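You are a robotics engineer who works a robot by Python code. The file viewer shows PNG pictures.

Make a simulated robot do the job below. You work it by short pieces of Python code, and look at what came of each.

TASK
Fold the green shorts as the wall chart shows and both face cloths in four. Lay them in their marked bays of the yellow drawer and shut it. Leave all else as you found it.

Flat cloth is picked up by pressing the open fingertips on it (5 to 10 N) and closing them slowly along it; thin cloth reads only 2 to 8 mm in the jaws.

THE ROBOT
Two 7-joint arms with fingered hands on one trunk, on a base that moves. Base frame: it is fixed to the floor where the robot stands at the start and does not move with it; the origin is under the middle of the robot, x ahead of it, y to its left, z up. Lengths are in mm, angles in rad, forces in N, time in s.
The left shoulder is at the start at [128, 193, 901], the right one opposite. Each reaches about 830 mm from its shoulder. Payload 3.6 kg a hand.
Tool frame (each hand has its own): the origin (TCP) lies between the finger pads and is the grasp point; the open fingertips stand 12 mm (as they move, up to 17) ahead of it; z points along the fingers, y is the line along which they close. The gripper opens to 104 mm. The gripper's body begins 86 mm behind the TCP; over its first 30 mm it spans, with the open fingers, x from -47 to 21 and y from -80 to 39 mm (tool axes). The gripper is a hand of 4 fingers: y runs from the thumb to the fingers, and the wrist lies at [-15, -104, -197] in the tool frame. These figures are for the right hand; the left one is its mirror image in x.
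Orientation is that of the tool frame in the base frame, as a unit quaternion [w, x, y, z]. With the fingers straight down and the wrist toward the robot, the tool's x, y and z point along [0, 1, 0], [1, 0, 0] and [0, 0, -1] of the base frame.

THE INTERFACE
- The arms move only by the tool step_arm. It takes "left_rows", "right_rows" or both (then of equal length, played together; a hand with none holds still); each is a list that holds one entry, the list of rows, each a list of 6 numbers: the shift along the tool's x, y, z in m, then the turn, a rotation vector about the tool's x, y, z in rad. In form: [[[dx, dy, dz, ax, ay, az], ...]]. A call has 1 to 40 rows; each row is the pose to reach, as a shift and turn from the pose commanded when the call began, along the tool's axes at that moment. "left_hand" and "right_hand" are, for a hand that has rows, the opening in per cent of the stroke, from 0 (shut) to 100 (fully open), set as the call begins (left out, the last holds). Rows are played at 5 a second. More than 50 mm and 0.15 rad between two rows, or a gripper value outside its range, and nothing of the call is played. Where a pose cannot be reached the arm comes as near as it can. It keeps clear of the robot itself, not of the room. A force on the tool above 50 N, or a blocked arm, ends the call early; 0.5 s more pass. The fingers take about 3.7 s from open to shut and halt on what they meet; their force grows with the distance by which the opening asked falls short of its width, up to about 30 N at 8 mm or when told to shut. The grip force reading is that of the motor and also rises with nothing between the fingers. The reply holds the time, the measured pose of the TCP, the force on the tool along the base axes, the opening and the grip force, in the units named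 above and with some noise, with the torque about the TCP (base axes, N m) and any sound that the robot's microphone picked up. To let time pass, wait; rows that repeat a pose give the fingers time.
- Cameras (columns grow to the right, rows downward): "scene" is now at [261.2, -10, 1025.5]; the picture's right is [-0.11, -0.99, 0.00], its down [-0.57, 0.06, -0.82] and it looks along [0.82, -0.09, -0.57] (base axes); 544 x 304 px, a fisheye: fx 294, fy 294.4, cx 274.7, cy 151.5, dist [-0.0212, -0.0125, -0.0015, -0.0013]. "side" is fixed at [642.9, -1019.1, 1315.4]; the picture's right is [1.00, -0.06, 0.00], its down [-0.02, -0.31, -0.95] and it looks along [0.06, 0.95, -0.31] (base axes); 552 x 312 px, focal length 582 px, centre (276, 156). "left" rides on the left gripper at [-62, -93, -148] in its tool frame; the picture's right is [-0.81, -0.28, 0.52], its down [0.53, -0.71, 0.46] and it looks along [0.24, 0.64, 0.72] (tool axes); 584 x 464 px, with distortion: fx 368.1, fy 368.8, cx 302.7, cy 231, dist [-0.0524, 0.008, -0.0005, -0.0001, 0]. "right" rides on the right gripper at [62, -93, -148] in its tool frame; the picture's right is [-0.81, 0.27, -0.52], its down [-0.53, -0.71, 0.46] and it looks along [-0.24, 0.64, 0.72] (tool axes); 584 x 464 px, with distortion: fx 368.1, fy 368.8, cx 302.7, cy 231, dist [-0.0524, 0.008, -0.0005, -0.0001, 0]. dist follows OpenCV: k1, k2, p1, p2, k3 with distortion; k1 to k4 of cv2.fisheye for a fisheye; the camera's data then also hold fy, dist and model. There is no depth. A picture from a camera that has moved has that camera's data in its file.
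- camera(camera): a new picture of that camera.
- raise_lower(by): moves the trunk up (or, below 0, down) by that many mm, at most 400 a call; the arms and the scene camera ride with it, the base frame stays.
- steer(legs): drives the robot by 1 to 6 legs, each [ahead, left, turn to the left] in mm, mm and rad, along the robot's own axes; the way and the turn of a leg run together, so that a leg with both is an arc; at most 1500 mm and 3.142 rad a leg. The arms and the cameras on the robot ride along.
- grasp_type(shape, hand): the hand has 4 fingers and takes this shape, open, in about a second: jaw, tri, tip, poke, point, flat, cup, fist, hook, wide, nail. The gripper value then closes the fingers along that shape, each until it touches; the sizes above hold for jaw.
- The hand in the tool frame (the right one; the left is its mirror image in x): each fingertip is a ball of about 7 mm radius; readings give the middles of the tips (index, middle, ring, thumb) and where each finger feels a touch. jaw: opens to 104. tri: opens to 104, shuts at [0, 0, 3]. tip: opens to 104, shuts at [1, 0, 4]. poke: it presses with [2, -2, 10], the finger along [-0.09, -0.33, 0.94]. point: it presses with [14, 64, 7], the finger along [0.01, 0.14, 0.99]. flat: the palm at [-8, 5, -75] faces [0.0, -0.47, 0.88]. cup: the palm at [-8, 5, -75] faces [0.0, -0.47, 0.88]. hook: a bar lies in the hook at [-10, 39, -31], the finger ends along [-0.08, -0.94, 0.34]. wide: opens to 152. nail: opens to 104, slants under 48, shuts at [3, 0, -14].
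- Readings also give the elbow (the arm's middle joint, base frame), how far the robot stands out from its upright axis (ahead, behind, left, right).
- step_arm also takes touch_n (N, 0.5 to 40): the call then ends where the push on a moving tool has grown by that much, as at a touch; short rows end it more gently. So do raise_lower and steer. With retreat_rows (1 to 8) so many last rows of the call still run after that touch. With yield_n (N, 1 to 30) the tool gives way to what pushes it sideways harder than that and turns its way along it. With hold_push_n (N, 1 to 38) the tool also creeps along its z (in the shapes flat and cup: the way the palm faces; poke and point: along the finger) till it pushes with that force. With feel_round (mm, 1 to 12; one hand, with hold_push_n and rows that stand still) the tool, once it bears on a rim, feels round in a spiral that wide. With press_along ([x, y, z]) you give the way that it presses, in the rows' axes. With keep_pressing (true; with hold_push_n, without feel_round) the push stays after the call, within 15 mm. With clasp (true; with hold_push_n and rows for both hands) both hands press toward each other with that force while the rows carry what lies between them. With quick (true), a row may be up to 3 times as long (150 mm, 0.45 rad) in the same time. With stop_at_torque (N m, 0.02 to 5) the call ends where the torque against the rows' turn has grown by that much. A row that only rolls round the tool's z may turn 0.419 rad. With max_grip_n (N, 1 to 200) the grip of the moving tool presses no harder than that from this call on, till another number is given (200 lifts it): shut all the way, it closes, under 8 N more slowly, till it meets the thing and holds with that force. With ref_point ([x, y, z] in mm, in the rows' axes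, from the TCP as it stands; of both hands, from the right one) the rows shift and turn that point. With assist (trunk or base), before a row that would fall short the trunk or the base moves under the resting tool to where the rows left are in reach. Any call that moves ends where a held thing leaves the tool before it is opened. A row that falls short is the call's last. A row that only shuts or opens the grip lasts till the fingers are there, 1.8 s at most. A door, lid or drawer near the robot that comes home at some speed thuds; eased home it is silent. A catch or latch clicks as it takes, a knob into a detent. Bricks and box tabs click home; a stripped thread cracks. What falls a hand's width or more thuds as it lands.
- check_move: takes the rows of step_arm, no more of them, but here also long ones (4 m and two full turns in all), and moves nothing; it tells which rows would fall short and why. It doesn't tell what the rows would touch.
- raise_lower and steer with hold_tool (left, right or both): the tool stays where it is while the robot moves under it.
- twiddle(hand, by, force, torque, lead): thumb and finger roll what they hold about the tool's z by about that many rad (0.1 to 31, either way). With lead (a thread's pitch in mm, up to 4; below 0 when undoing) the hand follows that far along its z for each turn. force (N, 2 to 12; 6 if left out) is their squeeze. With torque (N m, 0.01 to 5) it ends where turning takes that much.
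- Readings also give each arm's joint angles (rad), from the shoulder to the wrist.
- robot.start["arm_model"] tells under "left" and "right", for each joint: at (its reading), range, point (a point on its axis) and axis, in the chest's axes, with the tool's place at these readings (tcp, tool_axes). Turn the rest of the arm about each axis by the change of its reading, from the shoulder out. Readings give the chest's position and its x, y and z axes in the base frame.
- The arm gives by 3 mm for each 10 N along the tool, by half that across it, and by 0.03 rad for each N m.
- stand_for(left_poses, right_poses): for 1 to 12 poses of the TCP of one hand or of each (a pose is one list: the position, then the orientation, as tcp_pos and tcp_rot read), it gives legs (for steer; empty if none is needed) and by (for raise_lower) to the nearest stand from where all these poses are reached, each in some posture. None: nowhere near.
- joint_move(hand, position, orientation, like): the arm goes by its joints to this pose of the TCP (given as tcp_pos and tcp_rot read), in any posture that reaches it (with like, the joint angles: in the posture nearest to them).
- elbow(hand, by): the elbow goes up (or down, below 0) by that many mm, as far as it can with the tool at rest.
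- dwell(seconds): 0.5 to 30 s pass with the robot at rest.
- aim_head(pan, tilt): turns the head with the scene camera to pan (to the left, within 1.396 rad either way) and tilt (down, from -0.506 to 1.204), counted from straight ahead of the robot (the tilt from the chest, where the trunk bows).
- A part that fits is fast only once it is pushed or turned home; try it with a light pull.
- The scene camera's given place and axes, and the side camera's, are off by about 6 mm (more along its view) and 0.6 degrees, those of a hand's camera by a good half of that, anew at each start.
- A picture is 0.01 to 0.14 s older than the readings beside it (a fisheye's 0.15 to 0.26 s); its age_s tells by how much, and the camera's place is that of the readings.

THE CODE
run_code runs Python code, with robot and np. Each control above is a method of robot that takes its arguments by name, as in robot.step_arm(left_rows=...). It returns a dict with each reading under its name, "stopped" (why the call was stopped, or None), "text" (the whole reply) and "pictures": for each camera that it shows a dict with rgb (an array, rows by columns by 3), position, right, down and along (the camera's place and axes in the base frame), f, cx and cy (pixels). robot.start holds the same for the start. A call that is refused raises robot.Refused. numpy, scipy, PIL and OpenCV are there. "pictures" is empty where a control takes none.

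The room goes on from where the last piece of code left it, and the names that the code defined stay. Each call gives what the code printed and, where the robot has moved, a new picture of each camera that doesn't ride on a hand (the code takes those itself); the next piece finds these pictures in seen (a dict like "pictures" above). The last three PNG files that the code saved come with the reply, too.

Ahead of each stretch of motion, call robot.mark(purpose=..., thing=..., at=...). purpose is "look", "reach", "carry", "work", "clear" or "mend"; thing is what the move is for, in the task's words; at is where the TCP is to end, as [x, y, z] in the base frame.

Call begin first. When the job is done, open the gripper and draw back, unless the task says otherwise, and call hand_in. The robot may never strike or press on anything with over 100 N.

Request:
begin()

```text
The code runs in /workdir/runs/start0.
time: 0.0
left_tcp_pos: [496.7, 302.8, 994.8]
left_tcp_rot: [0.001, 0.707, 0.707, 0.001]
left_ft_force: [0.0, 0.0, 0.0]
left_ft_torque: [0.0, 0.0, 0.0]
left_grip_width: 103.7
left_finger_force: 0.1
left_shape: jaw
left_fingertips: [[-6.0, 58.1, 2.6], [11.0, 58.8, 4.1], [28.3, 60.2, 0.1], [-0.4, -59.3, 2.6]]
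left_joint angles: [2.808, 1.147, -1.131, 1.833, 1.581, -1.869, 0.672]
left_elbow: [257.0, 466.0, 983.0]
right_tcp_pos: [489.7, -126.3, 950.7]
right_tcp_rot: [0.0, 0.708, 0.706, 0.0]
right_ft_force: [0.0, 0.0, 0.0]
right_ft_torque: [0.0, 0.0, 0.0]
right_grip_width: 103.7
right_finger_force: 0.0
right_shape: jaw
right_fingertips: [[6.1, 57.3, 2.3], [-10.8, 59.3, 3.4], [-28.2, 59.3, -0.8], [0.5, -59.7, 1.8]]
right_joint angles: [2.777, 0.787, -1.196, 2.058, -1.581, 1.845, -1.895]
right_elbow: [338.0, -395.0, 1016.0]
trunk travel left (down, up): [-137.0, 399.0]
robot x, y, heading: [-2.0, -1.0, -0.001]
stands out: [570.0, 300.0, 540.0, 460.0]
chest position: [113.3, -0.0, 915.0]
chest axes: [[0.7301, 0.0, -0.6834], [0.0, 1.0, 0.0], [0.6834, 0.0, 0.7301]]
head pan, tilt: [-0.108, 0.606]
at 0 s; pictures: scene, side
```

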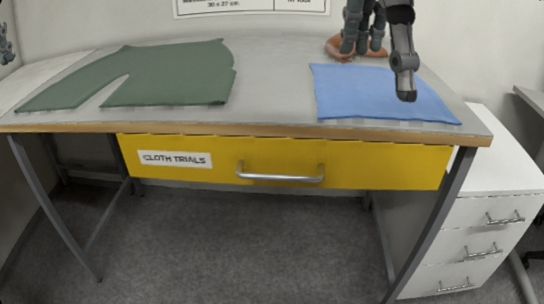

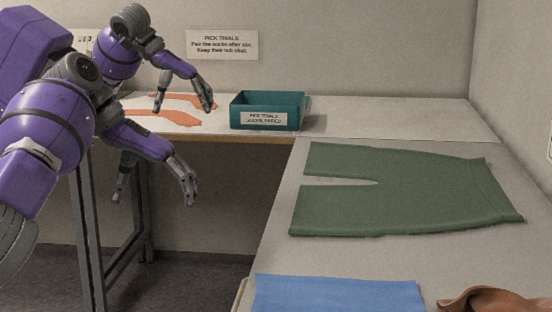

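```python
import numpy as np, cv2
from PIL import Image
print(robot.start.keys())
for k,v in robot.start.items():
    if k not in ('pictures','text'):
        print(k, v)
P={}
for c in ['scene','side','left','right']:
    r=robot.camera(camera=c)
    p=r['pictures'][c]
    P[c]=p
    print(c,{k:v for k,v in p.items() if k!='rgb'})
def save(p,name,s=2):
    im=Image.fromarray(np.asarray(p['rgb']).astype(np.uint8))
    im=im.resize((int(im.width*s),int(im.height*s)),Image.LANCZOS)
    im.save(name)
save(P['scene'],'scene.png',3)
save(P['left'],'left.png',2)
save(P['right'],'right.png',2)
```

```text
dict_keys(['stopped', 'text', 'time', 'left_tcp_pos', 'left_tcp_rot', 'left_ft_force', 'left_ft_torque', 'left_grip_width', 'left_finger_force', 'left_shape', 'left_fingertips', 'left_joint angles', 'left_elbow', 'right_tcp_pos', 'right_tcp_rot', 'right_ft_force', 'right_ft_torque', 'right_grip_width', 'right_finger_force', 'right_shape', 'right_fingertips', 'right_joint angles', 'right_elbow', 'trunk travel left (down, up)', 'robot x, y, heading', 'stands out', 'chest position', 'chest axes', 'head pan, tilt', 'pictures', 'arm_model'])
stopped None
time 0.0
left_tcp_pos [496.7, 302.8, 994.8]
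left_tcp_rot [0.001, 0.707, 0.707, 0.001]
left_ft_force [0.0, 0.0, 0.0]
left_ft_torque [0.0, 0.0, 0.0]
left_grip_width 103.7
left_finger_force 0.1
left_shape jaw
left_fingertips [[-6.0, 58.1, 2.6], [11.0, 58.8, 4.1], [28.3, 60.2, 0.1], [-0.4, -59.3, 2.6]]
left_joint angles [2.808, 1.147, -1.131, 1.833, 1.581, -1.869, 0.672]
left_elbow [257.0, 466.0, 983.0]
right_tcp_pos [489.7, -126.3, 950.7]
right_tcp_rot [0.0, 0.708, 0.706, 0.0]
right_ft_force [0.0, 0.0, 0.0]
right_ft_torque [0.0, 0.0, 0.0]
right_grip_width 103.7
right_finger_force 0.0
right_shape jaw
right_fingertips [[6.1, 57.3, 2.3], [-10.8, 59.3, 3.4], [-28.2, 59.3, -0.8], [0.5, -59.7, 1.8]]
right_joint angles [2.777, 0.787, -1.196, 2.058, -1.581, 1.845, -1.895]
right_elbow [338.0, -395.0, 1016.0]
trunk travel left (down, up) [-137.0, 399.0]
robot x, y, heading [-2.0, -1.0, -0.001]
stands out [570.0, 300.0, 540.0, 460.0]
chest position [113.3, -0.0, 915.0]
chest axes [[0.7301, 0.0, -0.6834], [0.0, 1.0, 0.0], [0.6834, 0.0, 0.7301]]
head pan, tilt [-0.108, 0.606]
arm_model {'left': {'at': [2.80858, 1.14755, -1.13185, 1.8319, 1.58179, -1.86872, 0.67108], 'range': [[-1.15192, 2.96706], [-0.40143, 2.56563], [-2.56563, 2.56563], [0.03491, 2.51327], [-2.86234, 2.86234], [-2.00713, 2.00713], [-3.00197, 3.00197]], 'point': [[20.0, 124.6, 0.0], [20.0, 192.6, 0.0], [32.6, 277.9, 36.3], [58.1, 466.2, 147.9], [45.9, 434.3, 238.3], [14.2, 317.9, 392.6], [68.4, 317.9, 383.2]], 'axis': [[0.0, -1.0, 0.0], [-0.945, 0.0, 0.327], [-0.1343, -0.9118, -0.3882], [0.9821, -0.1746, 0.0703], [0.162, 0.5945, -0.7876], [-0.1065, -0.7829, -0.6129], [-0.9854, 0.0006, 0.1704]], 'slides': [False, False, False, False, False, False, False], 'tcp': [225.3, 302.8, 320.3], 'tool_axes': [[0.0007, 1.0, 0.0001], [0.7291, -0.0006, 0.6844], [0.6844, -0.0004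, -0.7291]]}, 'right': {'at': [2.77664, 0.78749, -1.19573, 2.05792, -1.58179, 1.84446, -1.89595], 'range': [[-1.15192, 2.96706], [-0.40143, 2.56563], [-2.56563, 2.56563], [0.03491, 2.51327], [-2.86234, 2.86234], [-2.00713, 2.00713], [-3.00197, 3.00197]], 'point': [[20.0, -124.6, 0.0], [20.0, -192.6, 0.0], [43.6, -258.9, 61.7], [95.5, -394.5, 227.4], [80.9, -319.8, 287.0], [39.3, -141.2, 355.8], [93.5, -141.3, 346.4]], 'axis': [[0.0, -1.0, 0.0], [0.9342, 0.0, -0.3569], [0.2518, -0.7086, 0.6592], [-0.9619, -0.2585, 0.0896], [-0.2123, 0.9119, 0.3513], [-0.1619, 0.3217, -0.9329], [0.9852, -0.001, -0.1713]], 'slides': [False, False, False, False, False, False, False], 'tcp': [250.4, -126.4, 283.3], 'tool_axes': [[0.0014, 1.0, 0.0021], [0.7297, -0.0025, 0.6837], [0.6837, 0.0006, -0.7297]]}}
scene {'position': array([ 261.2,  -10. , 1025.5]), 'right': array([-0.1077, -0.9942,  0.    ]), 'down': array([-0.5657,  0.0613, -0.8223]), 'along': array([ 0.8175, -0.0885, -0.5691]), 'f': 294.0, 'cx': 274.7, 'cy': 151.5, 'fy': 294.4, 'dist': array([-0.0212, -0.0125, -0.0015, -0.0013]), 'model': 'fisheye', 'age_s': 0.211}
side {'position': array([  642.9, -1019.1,  1315.4]), 'right': array([ 0.9983, -0.0589,  0.    ]), 'down': array([-0.0183, -0.3103, -0.9505]), 'along': array([ 0.056 ,  0.9488, -0.3108]), 'f': 582.2, 'cx': 276.0, 'cy': 156.0, 'age_s': 0.052}
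left {'position': array([ 403.7,  240.2, 1142.2]), 'right': array([-0.2743, -0.8108, -0.5171]), 'down': array([-0.7132,  0.5322, -0.4562]), 'along': array([ 0.645 ,  0.2437, -0.7242]), 'f': 368.1, 'cx': 302.7, 'cy': 231.0, 'fy': 368.8, 'dist': array([-0.0524,  0.008 , -0.0005, -0.0001,  0.    ]), 'model': 'radial', 'age_s': 0.036}
right {'position': array([ 397.1,  -63.5, 1098.2]), 'right': array([ 0.274 , -0.811 ,  0.5168]), 'down': array([-0.7142, -0.5316, -0.4555]), 'along': array([ 0.6441, -0.2443, -0.7249]), 'f': 368.1, 'cx': 302.7, 'cy': 231.0, 'fy': 368.8, 'dist': array([-0.0524,  0.008 , -0.0005, -0.0001,  0.    ]), 'model': 'radial', 'age_s': 0.041}
at 0 s; pictures: scene.png, left.png, right.png
```

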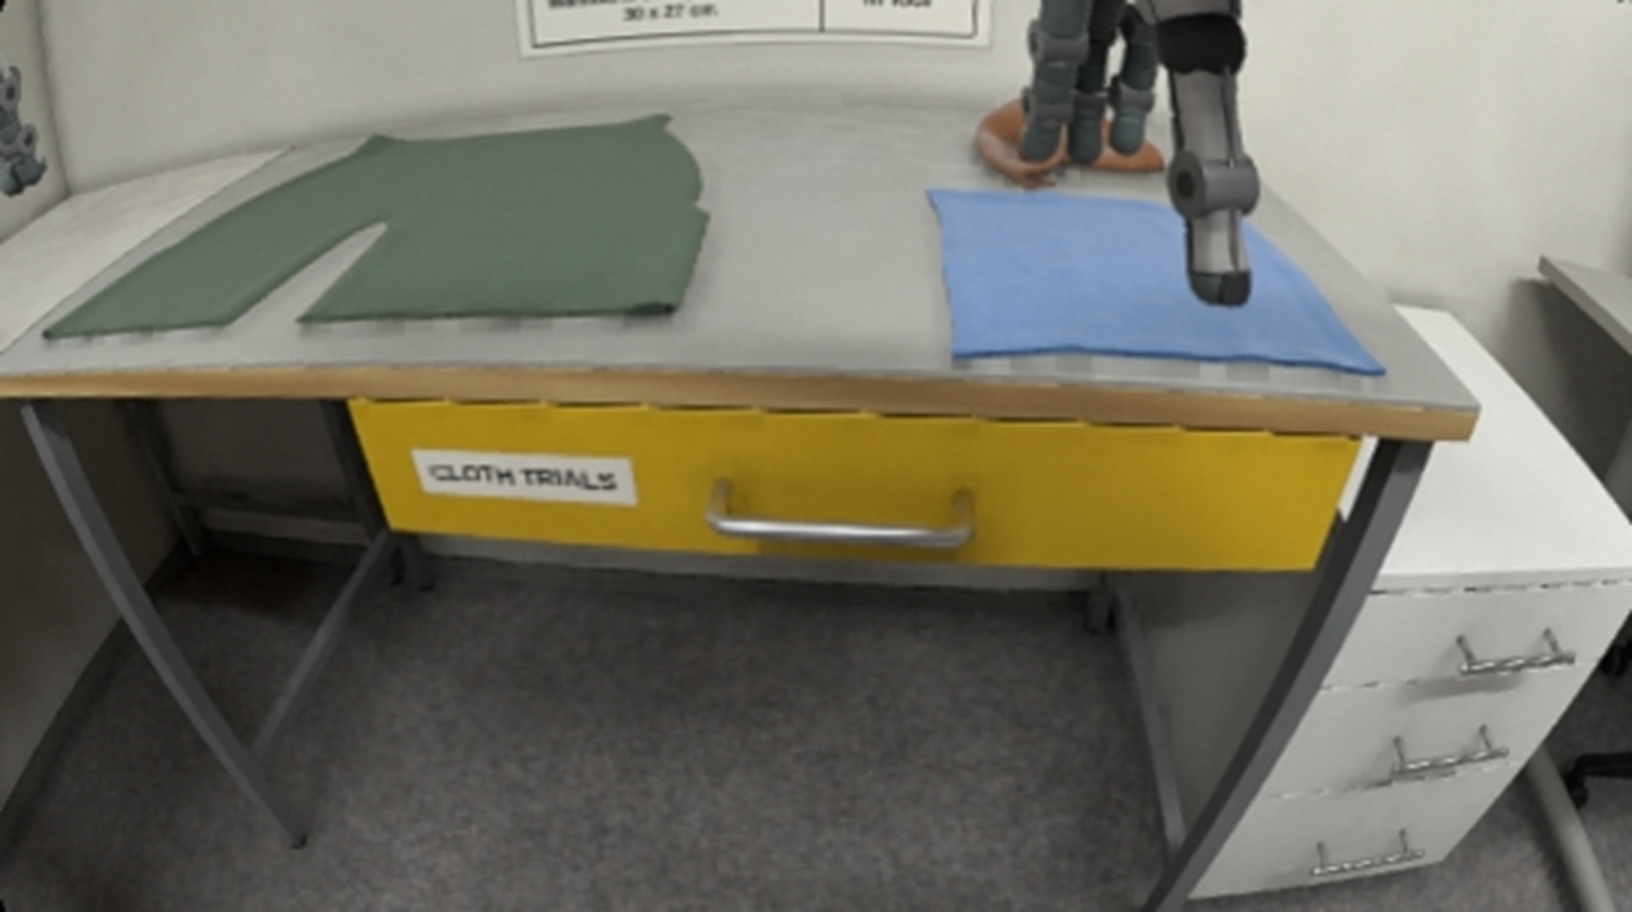

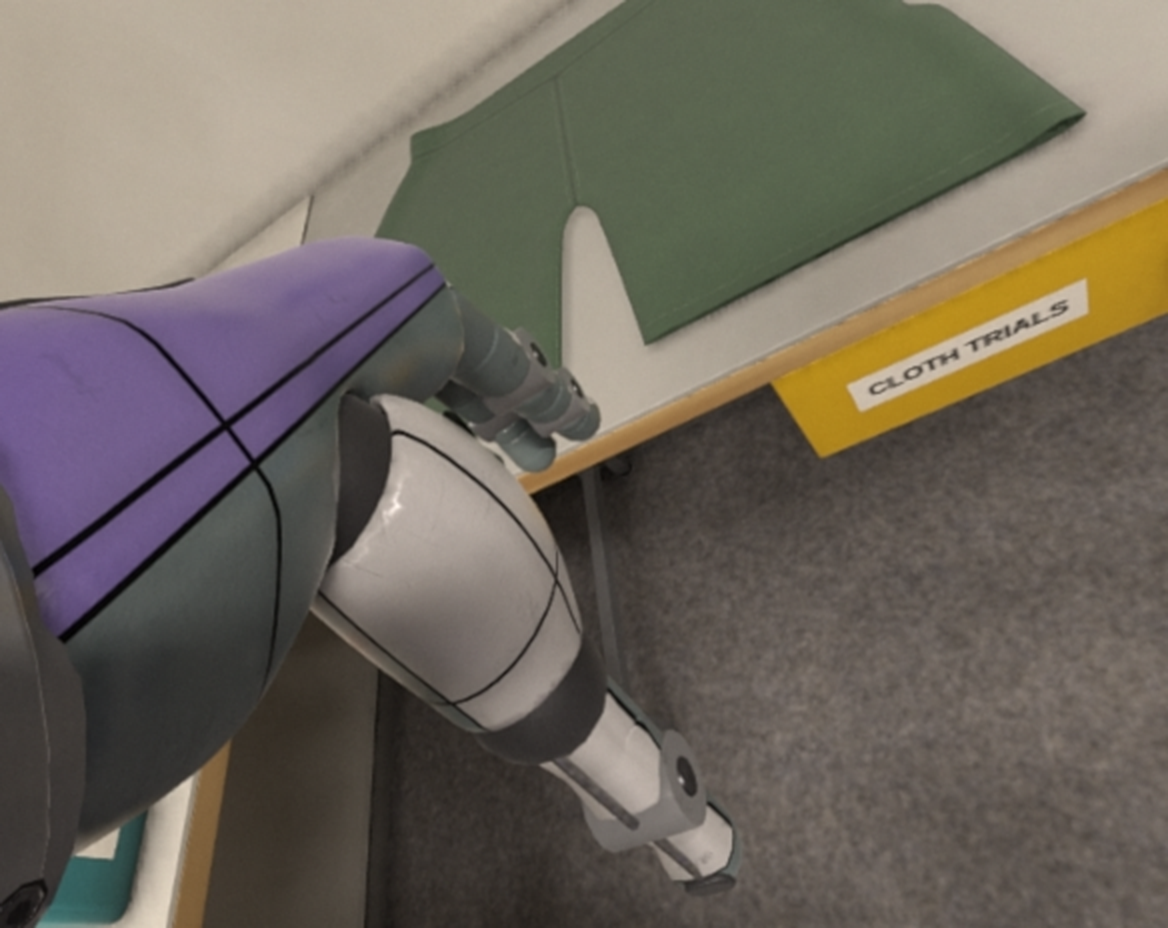

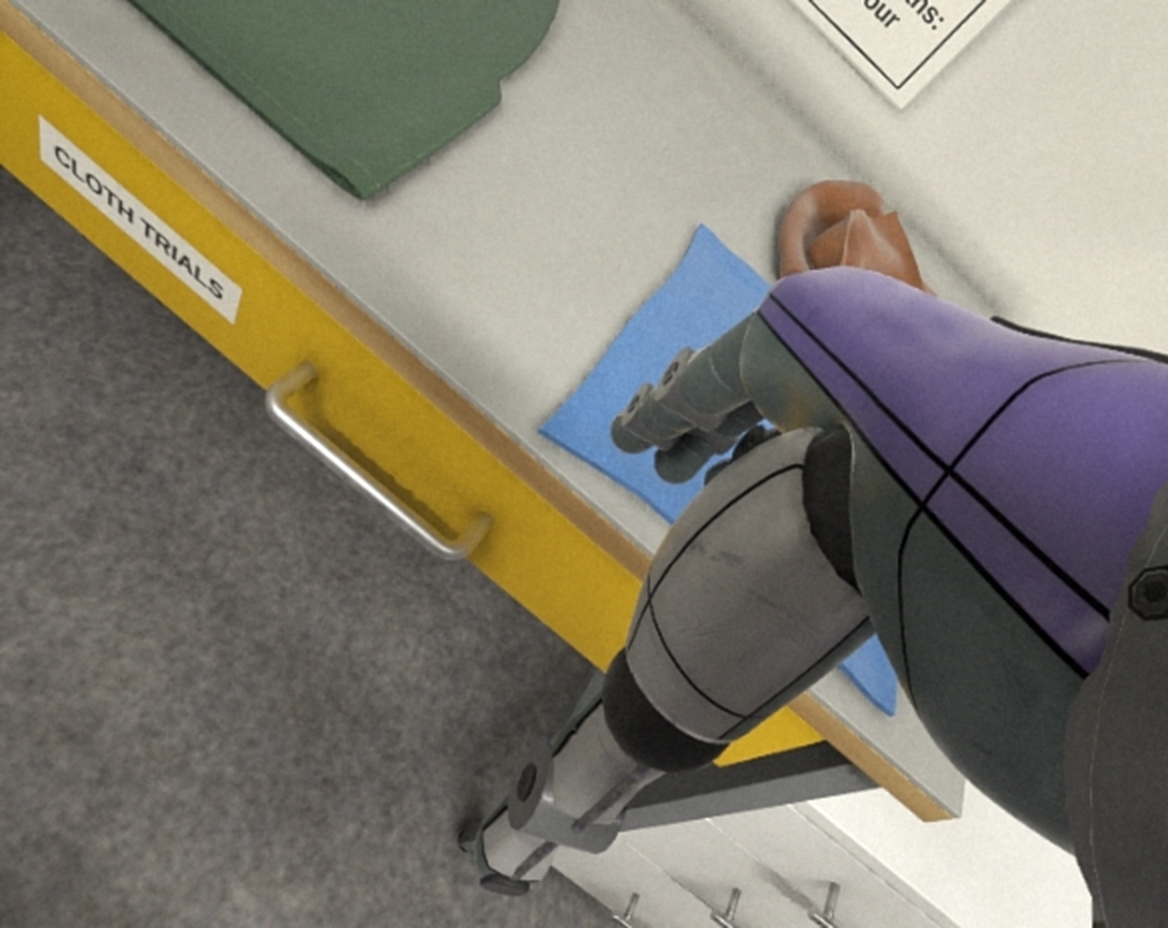

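```python
robot.mark(purpose="look", thing="wall chart", at=[489.7,-126.3,950.7])
r=robot.aim_head(pan=0.0, tilt=0.2)
print(r['text'])
r=robot.camera(camera='scene'); p=r['pictures']['scene']; P['scene_up']=p
save(p,'scene.png',3)
save(P['side'],'side.png',3)
```

```text
time: 1.3
left_tcp_pos: [496.7, 302.8, 994.8]
left_tcp_rot: [0.001, 0.707, 0.707, 0.001]
left_ft_force: [0.0, 0.0, 0.0]
left_ft_torque: [0.0, 0.01, 0.0]
left_grip_width: 103.7
left_finger_force: 0.1
left_shape: jaw
left_fingertips: [[-6.0, 58.1, 2.6], [11.0, 58.8, 4.1], [28.3, 60.2, 0.1], [-0.4, -59.3, 2.6]]
left_joint angles: [2.808, 1.147, -1.131, 1.833, 1.581, -1.869, 0.672]
left_elbow: [257.0, 466.0, 983.0]
right_tcp_pos: [489.7, -126.4, 950.7]
right_tcp_rot: [0.0, 0.708, 0.706, 0.0]
right_ft_force: [0.0, 0.0, 0.1]
right_ft_torque: [0.0, 0.0, 0.0]
right_grip_width: 103.7
right_finger_force: 0.2
right_shape: jaw
right_fingertips: [[6.1, 57.3, 2.3], [-10.8, 59.3, 3.4], [-28.2, 59.3, -0.8], [0.5, -59.7, 1.8]]
right_joint angles: [2.777, 0.787, -1.196, 2.058, -1.581, 1.845, -1.895]
right_elbow: [338.0, -395.0, 1016.0]
trunk travel left (down, up): [-137.0, 399.0]
robot x, y, heading: [-2.0, -1.0, -0.001]
stands out: [570.0, 300.0, 540.0, 460.0]
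chest position: [113.3, -0.0, 915.0]
chest axes: [[0.7301, 0.0, -0.6834], [0.0, 1.0, 0.0], [0.6834, 0.0, 0.7301]]
head pan, tilt: [0.0, 0.201]
at 1 s; pictures: scene, side, scene.png, side.png
```

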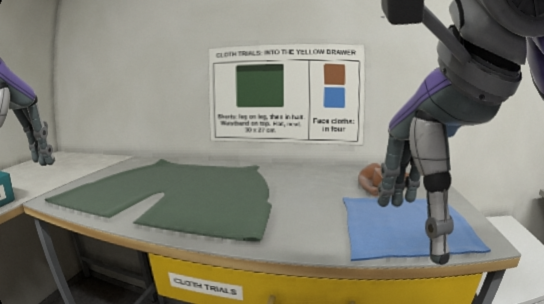

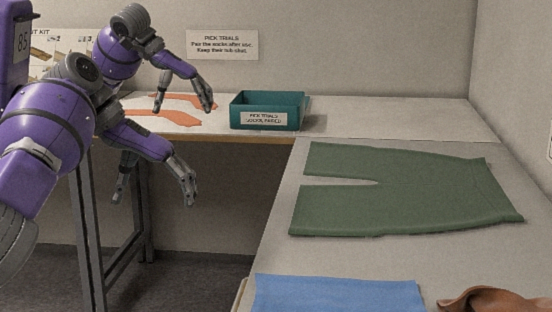

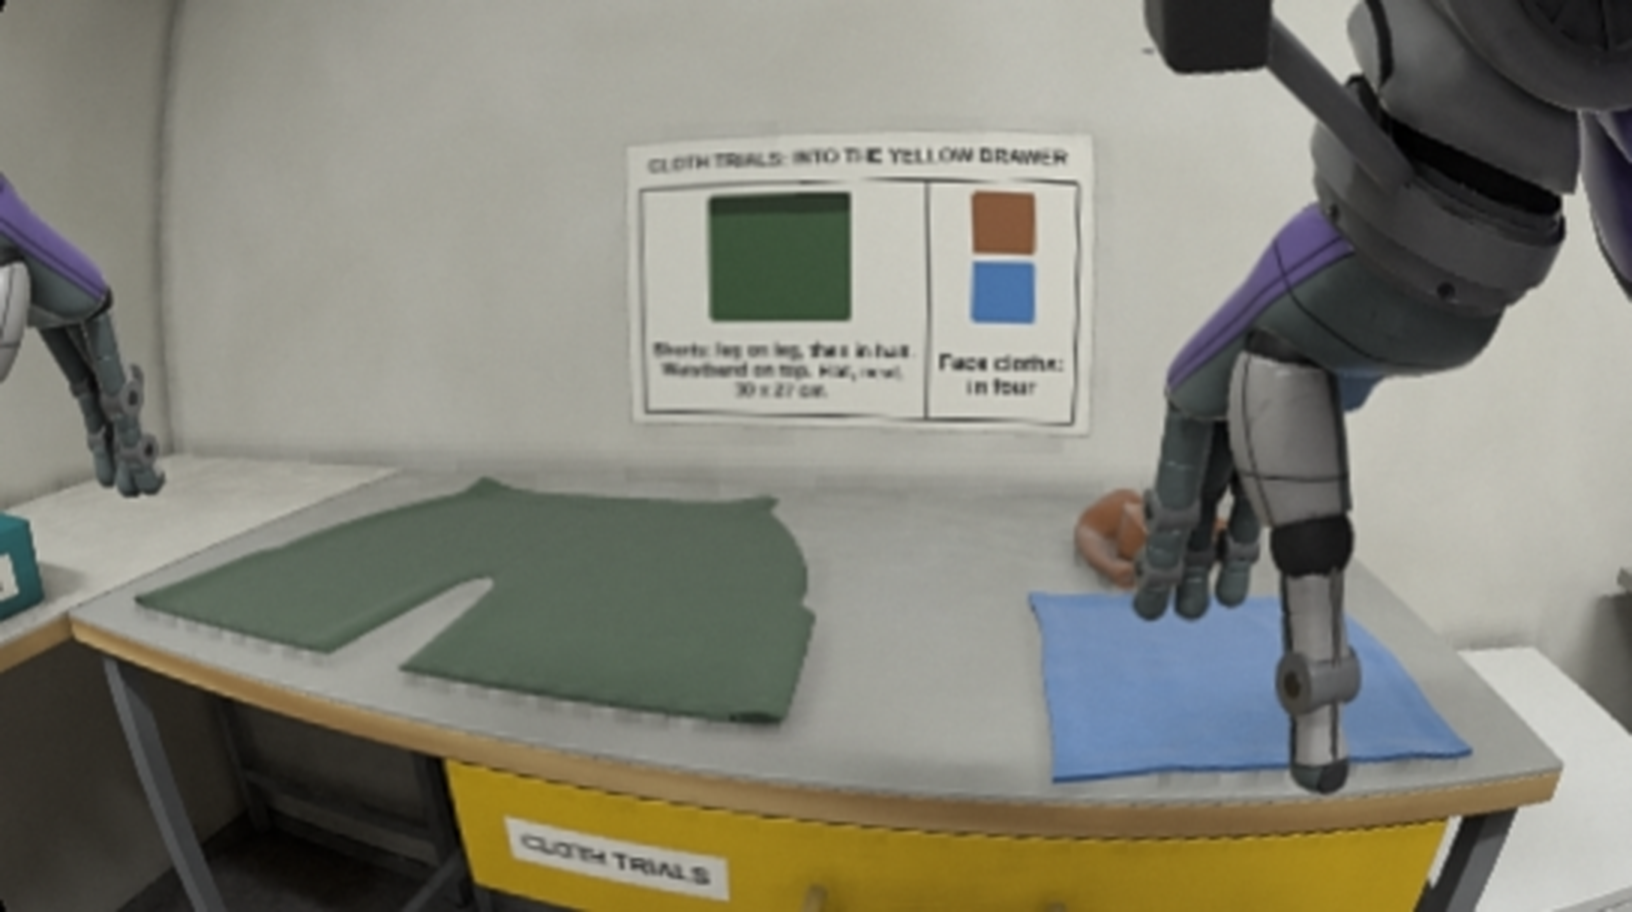

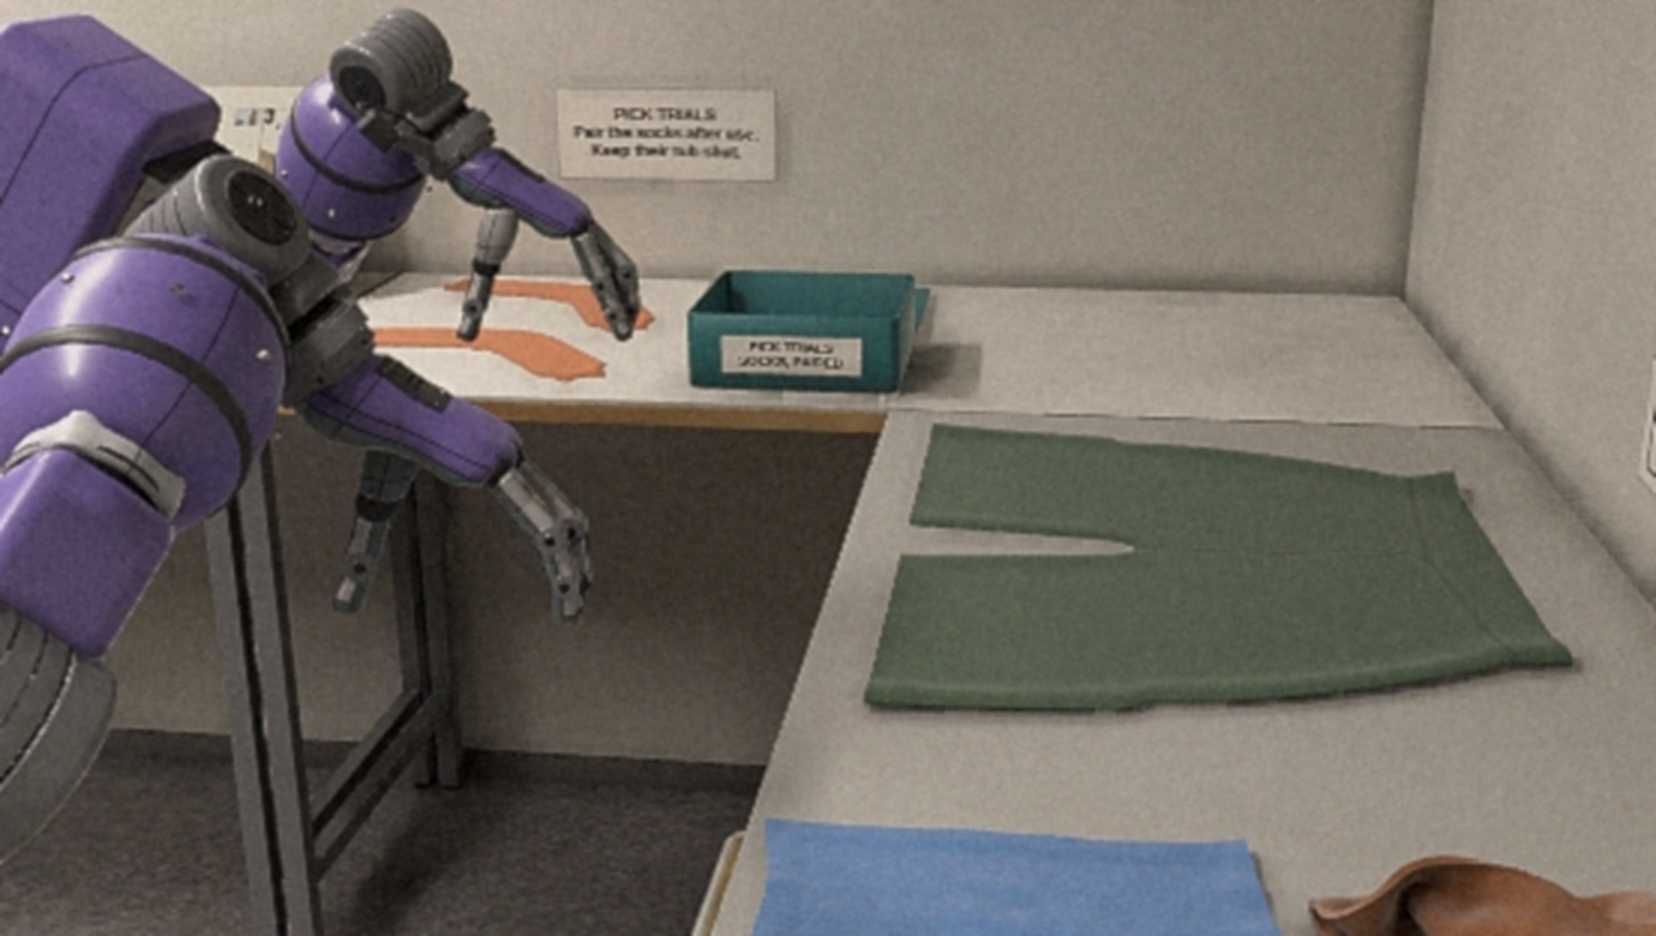

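```python
def avg(c,n=8):
    ims=[]
    for i in range(n):
        p=robot.camera(camera=c)['pictures'][c]; ims.append(np.asarray(p['rgb']).astype(float))
    p=dict(p); p['rgb']=np.clip(np.mean(ims,0),0,255).astype(np.uint8); return p
def crop(p,x0,y0,x1,y1,name,s=6,grid=0):
    im=Image.fromarray(np.asarray(p['rgb']).astype(np.uint8)).crop((x0,y0,x1,y1))
    im=im.resize((int(im.width*s),int(im.height*s)),Image.BICUBIC); im.save(name)
def Rcam(p): return np.array([p['right'],p['down'],p['along']],float)
def Kcam(p): return np.array([[p['f'],0,p['cx']],[0,p.get('fy',p['f']),p['cy']],[0,0,1]],float)
def proj(p,X):
    X=np.asarray(X,float).reshape(-1,3)
    Xc=(X-np.asarray(p['position']))@Rcam(p).T
    m=p.get('model')
    if m=='fisheye':
        r=np.hypot(Xc[:,0],Xc[:,1]); th=np.arctan2(r,Xc[:,2]); k=p['dist']
        td=th*(1+k[0]*th**2+k[1]*th**4+k[2]*th**6+k[3]*th**8)
        s=td/np.maximum(r,1e-9); x=Xc[:,0]*s; y=Xc[:,1]*s
        bad=th>1.35
    else:
        z=np.maximum(Xc[:,2],1e-6); x=Xc[:,0]/z; y=Xc[:,1]/z; bad=Xc[:,2]<1
        if m=='radial':
            k1,k2,p1,p2,k3=p['dist']; r2=x*x+y*y; f=1+k1*r2+k2*r2**2+k3*r2**3
            bad=bad|(r2>2.5)
            x,y=x*f+2*p1*x*y+p2*(r2+2*x*x), y*f+p1*(r2+2*y*y)+2*p2*x*y
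    uv=np.stack([x*p['f']+p['cx'],y*p.get('fy',p['f'])+p['cy']],1); uv[bad]=-1e4
    return uv
def ray(p,u,v):
    pt=np.array([[[u,v]]],float); m=p.get('model')
    if m=='fisheye': q=cv2.fisheye.undistortPoints(pt,Kcam(p),np.asarray(p['dist'],float))[0,0]
    elif m=='radial': q=cv2.undistortPoints(pt,Kcam(p),np.asarray(p['dist'],float))[0,0]
    else: q=[(u-p['cx'])/p['f'],(v-p['cy'])/p['f']]
    d=np.array([q[0],q[1],1.0])@Rcam(p); return d/np.linalg.norm(d)
def onz(p,u,v,z):
    d=ray(p,u,v); o=np.asarray(p['position'],float); return o+d*(z-o[2])/d[2]
def tri(obs):
    A=np.zeros((3,3)); b=np.zeros(3); L=[]
    for p,u,v in obs:
        d=ray(p,u,v); o=np.asarray(p['position'],float); M=np.eye(3)-np.outer(d,d); A+=M; b+=M@o; L.append((M,o))
    X=np.linalg.solve(A,b); return X.round(1),[round(float(np.linalg.norm(M@(X-o))),1) for M,o in L]
def ortho(p,z,xr,yr,s=1.5,name=None,grid=50,pts=None):
    # top view: up = +x, left = +y
    H=int((xr[1]-xr[0])*s); W=int((yr[1]-yr[0])*s)
    xx=xr[1]-(np.arange(H)+.5)/s; yy=yr[1]-(np.arange(W)+.5)/s
    X,Y=np.meshgrid(xx,yy,indexing='ij')
    uv=proj(p,np.stack([X.ravel(),Y.ravel(),np.full(X.size,z)],1)).astype(np.float32)
    im=cv2.remap(np.asarray(p['rgb']).astype(np.uint8),uv[:,0].reshape(H,W),uv[:,1].reshape(H,W),cv2.INTER_CUBIC)
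    im=np.ascontiguousarray(im)
    if grid:
        ov=im.copy()
        for x in range(int(np.ceil(xr[0]/grid))*grid,int(xr[1])+1,grid):
            r=int((xr[1]-x)*s); cv2.line(ov,(0,r),(W,r),(255,255,0),1)
        for y in range(int(np.ceil(yr[0]/grid))*grid,int(yr[1])+1,grid):
            c=int((yr[1]-y)*s); cv2.line(ov,(c,0),(c,H),(255,255,0),1)
        im=cv2.addWeighted(ov,0.3,im,0.7,0)
        for x in range(int(np.ceil(xr[0]/grid))*grid,int(xr[1])+1,grid):
            cv2.putText(im,str(x),(2,int((xr[1]-x)*s)-2),0,0.4,(255,0,0),1)
        for y in range(int(np.ceil(yr[0]/grid))*grid,int(yr[1])+1,grid):
            cv2.putText(im,str(y),(int((yr[1]-y)*s)+2,12),0,0.4,(255,0,0),1)
    if pts is not None:
        for q in pts: cv2.circle(im,(int((yr[1]-q[1])*s),int((xr[1]-q[0])*s)),4,(255,0,255),1)
    if name: Image.fromarray(im).save(name)
    return im
pu=avg('scene',12); P['scene_up']=pu
crop(pu,200,35,375,150,'chart.png',8)
# triangulate features
S=P['scene'];D=P['side'];Lc=P['left'];Rc=P['right']
print('shorts hem right outer',tri([(S,678/3,313/3),(pu,783/3,722/3),(D,865/3,703/3),(Lc,1084/2,116/2),(Rc,366/2,201/2)]))
print('shorts hem right inner',tri([(S,299/3,321/3),(pu,401/3,668/3),(D,901/3,556/3),(Lc,646/2,345/2)]))
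print('crotch',tri([(S,383/3,224/3),(pu,488/3,578/3),(D,1133/3,547/3),(Lc,582/2,206/2)]))
print('waist left',tri([(S,375/3,136/3),(pu,485/3,479/3),(D,1453/3,473/3),(Lc,412/2,134/2)]))
print('waist right',tri([(S,668/3,116/3),(pu,776/3,499/3),(D,1572/3,660/3)]))
print('hem left outer',tri([(S,44/3,335/3),(pu,136/3,600/3),(D,933/3,425/3)]))
print('hem left inner',tri([(S,226/3,324/3),(pu,330/3,652/3),(D,910/3,523/3)]))
print('blue near left',tri([(S,953/3,360/3),(pu,1054/3,781/3),(D,766/3,821/3),(Rc,540/2,431/2)]))
print('blue far left',tri([(S,927/3,190/3),(pu,1029/3,594/3),(D,1247/3,841/3),(Rc,701/2,225/2)]))
print('blue near right',tri([(S,1385/3,373/3),(pu,1472/3,751/3),(Rc,893/2,715/2)]))
print('table near right',tri([(S,1479/3,408/3),(pu,1561/3,768/3),(Rc,961/2,815/2)]))
print('table near left',tri([(pu,71/3,619/3),(D,888/3,410/3)]))
print('table far left',tri([(pu,400/3,471/3),(D,1503/3,429/3),(Lc,311/2,196/2)]))
print('drawer low left',tri([(S,389/3,528/3),(Lc,822/2,457/2)]))
print('handle left',tri([(S,716/3,522/3),(Rc,272/2,402/2)]))
print('handle right',tri([(S,962/3,538/3),(Rc,455/2,552/2)]))
```

```text
shorts hem right outer (array([724.3,  22.9, 808.7]), [1.7, 3.9, 5.0, 4.3, 4.8])
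shorts hem right inner (array([777.9, 297.2, 805.8]), [1.4, 3.0, 2.9, 4.5])
crotch (array([965.8, 296. , 808. ]), [2.4, 4.0, 5.4, 7.4])
waist left (array([1286.6,  426.7,  823.4]), [1.4, 3.1, 3.0, 4.6])
waist right (array([1221.7,   55. ,  817.2]), [1.9, 3.1, 3.0])
hem left outer (array([845.8, 641.2, 809.3]), [5.0, 1.0, 5.1])
hem left inner (array([794.4, 370.7, 806.9]), [3.5, 2.4, 2.6])
blue near left (array([ 657.2, -121.7,  805.6]), [0.7, 3.1, 3.1, 5.5])
blue far left (array([ 927.6, -166.2,  810.2]), [2.4, 4.7, 1.7, 8.1])
blue near right (array([ 602.6, -370.1,  822.1]), [1.3, 1.9, 0.7])
table near right (array([ 574.6, -438.1,  812.1]), [0.3, 0.4, 0.1])
table near left (array([806.9, 714.3, 803. ]), [6.4, 6.4])
table far left (array([1417.2,  617.8,  803.5]), [3.4, 4.2, 7.3])
drawer low left (array([709.6, 239.8, 673.8]), [1.1, 1.1])
handle left (array([627.7,   6.4, 730.2]), [1.9, 1.9])
handle right (array([ 609.3, -123.1,  723. ]), [1.1, 1.1])
at 1 s; pictures: chart.png
```

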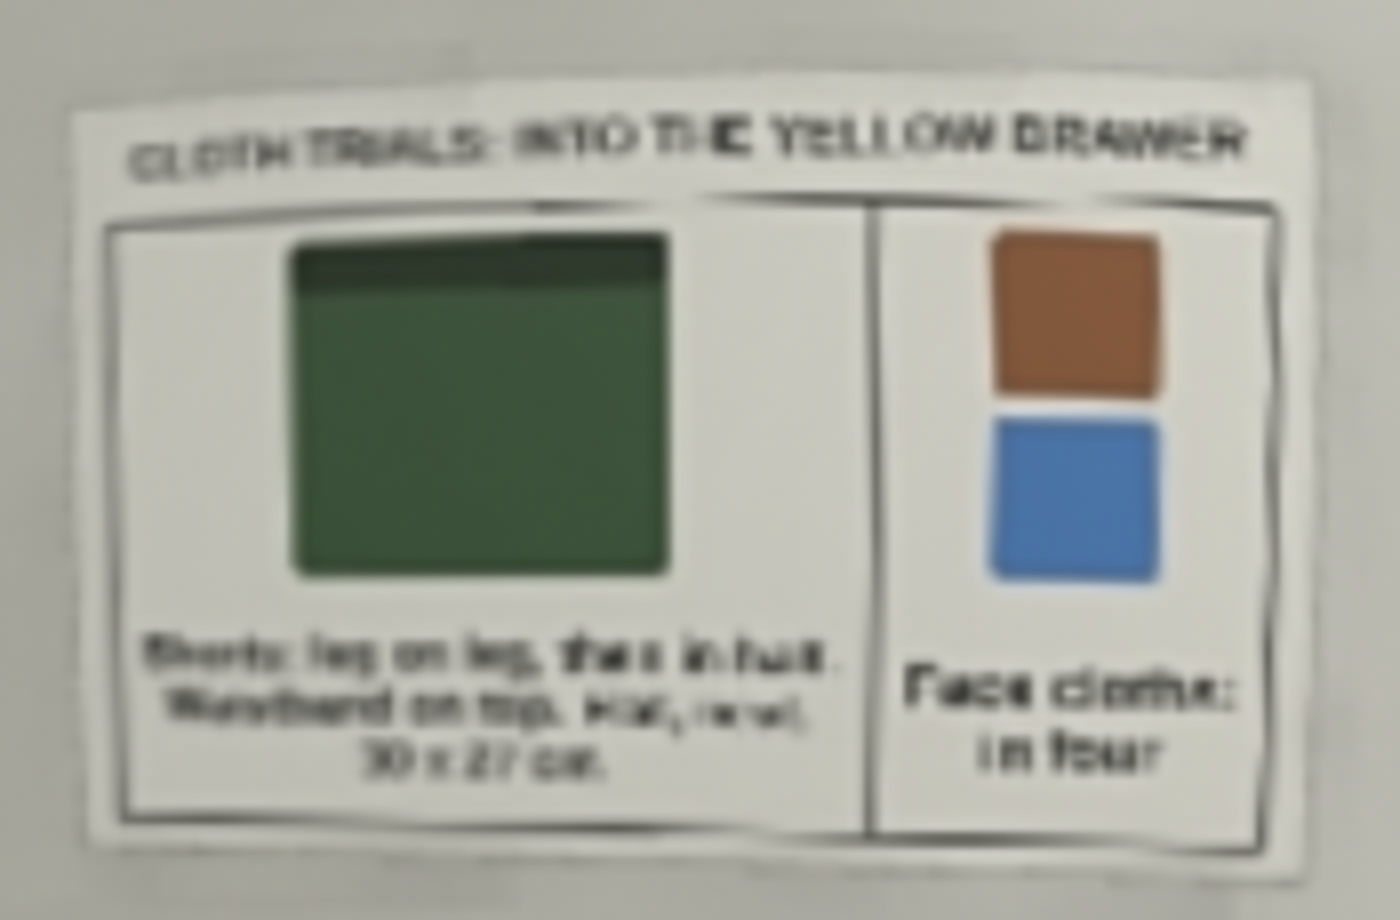

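```python
D=avg('side',8); P['side']=D
ortho(pu,807,(500,1450),(-550,750),1.1,'o1.png')
ortho(D,807,(500,1450),(-550,750),1.1,'o2.png')
ortho(Rc,807,(500,1450),(-550,750),1.1,'o3.png')
```

```text
at 1 s; pictures: o1.png, o2.png, o3.png
```

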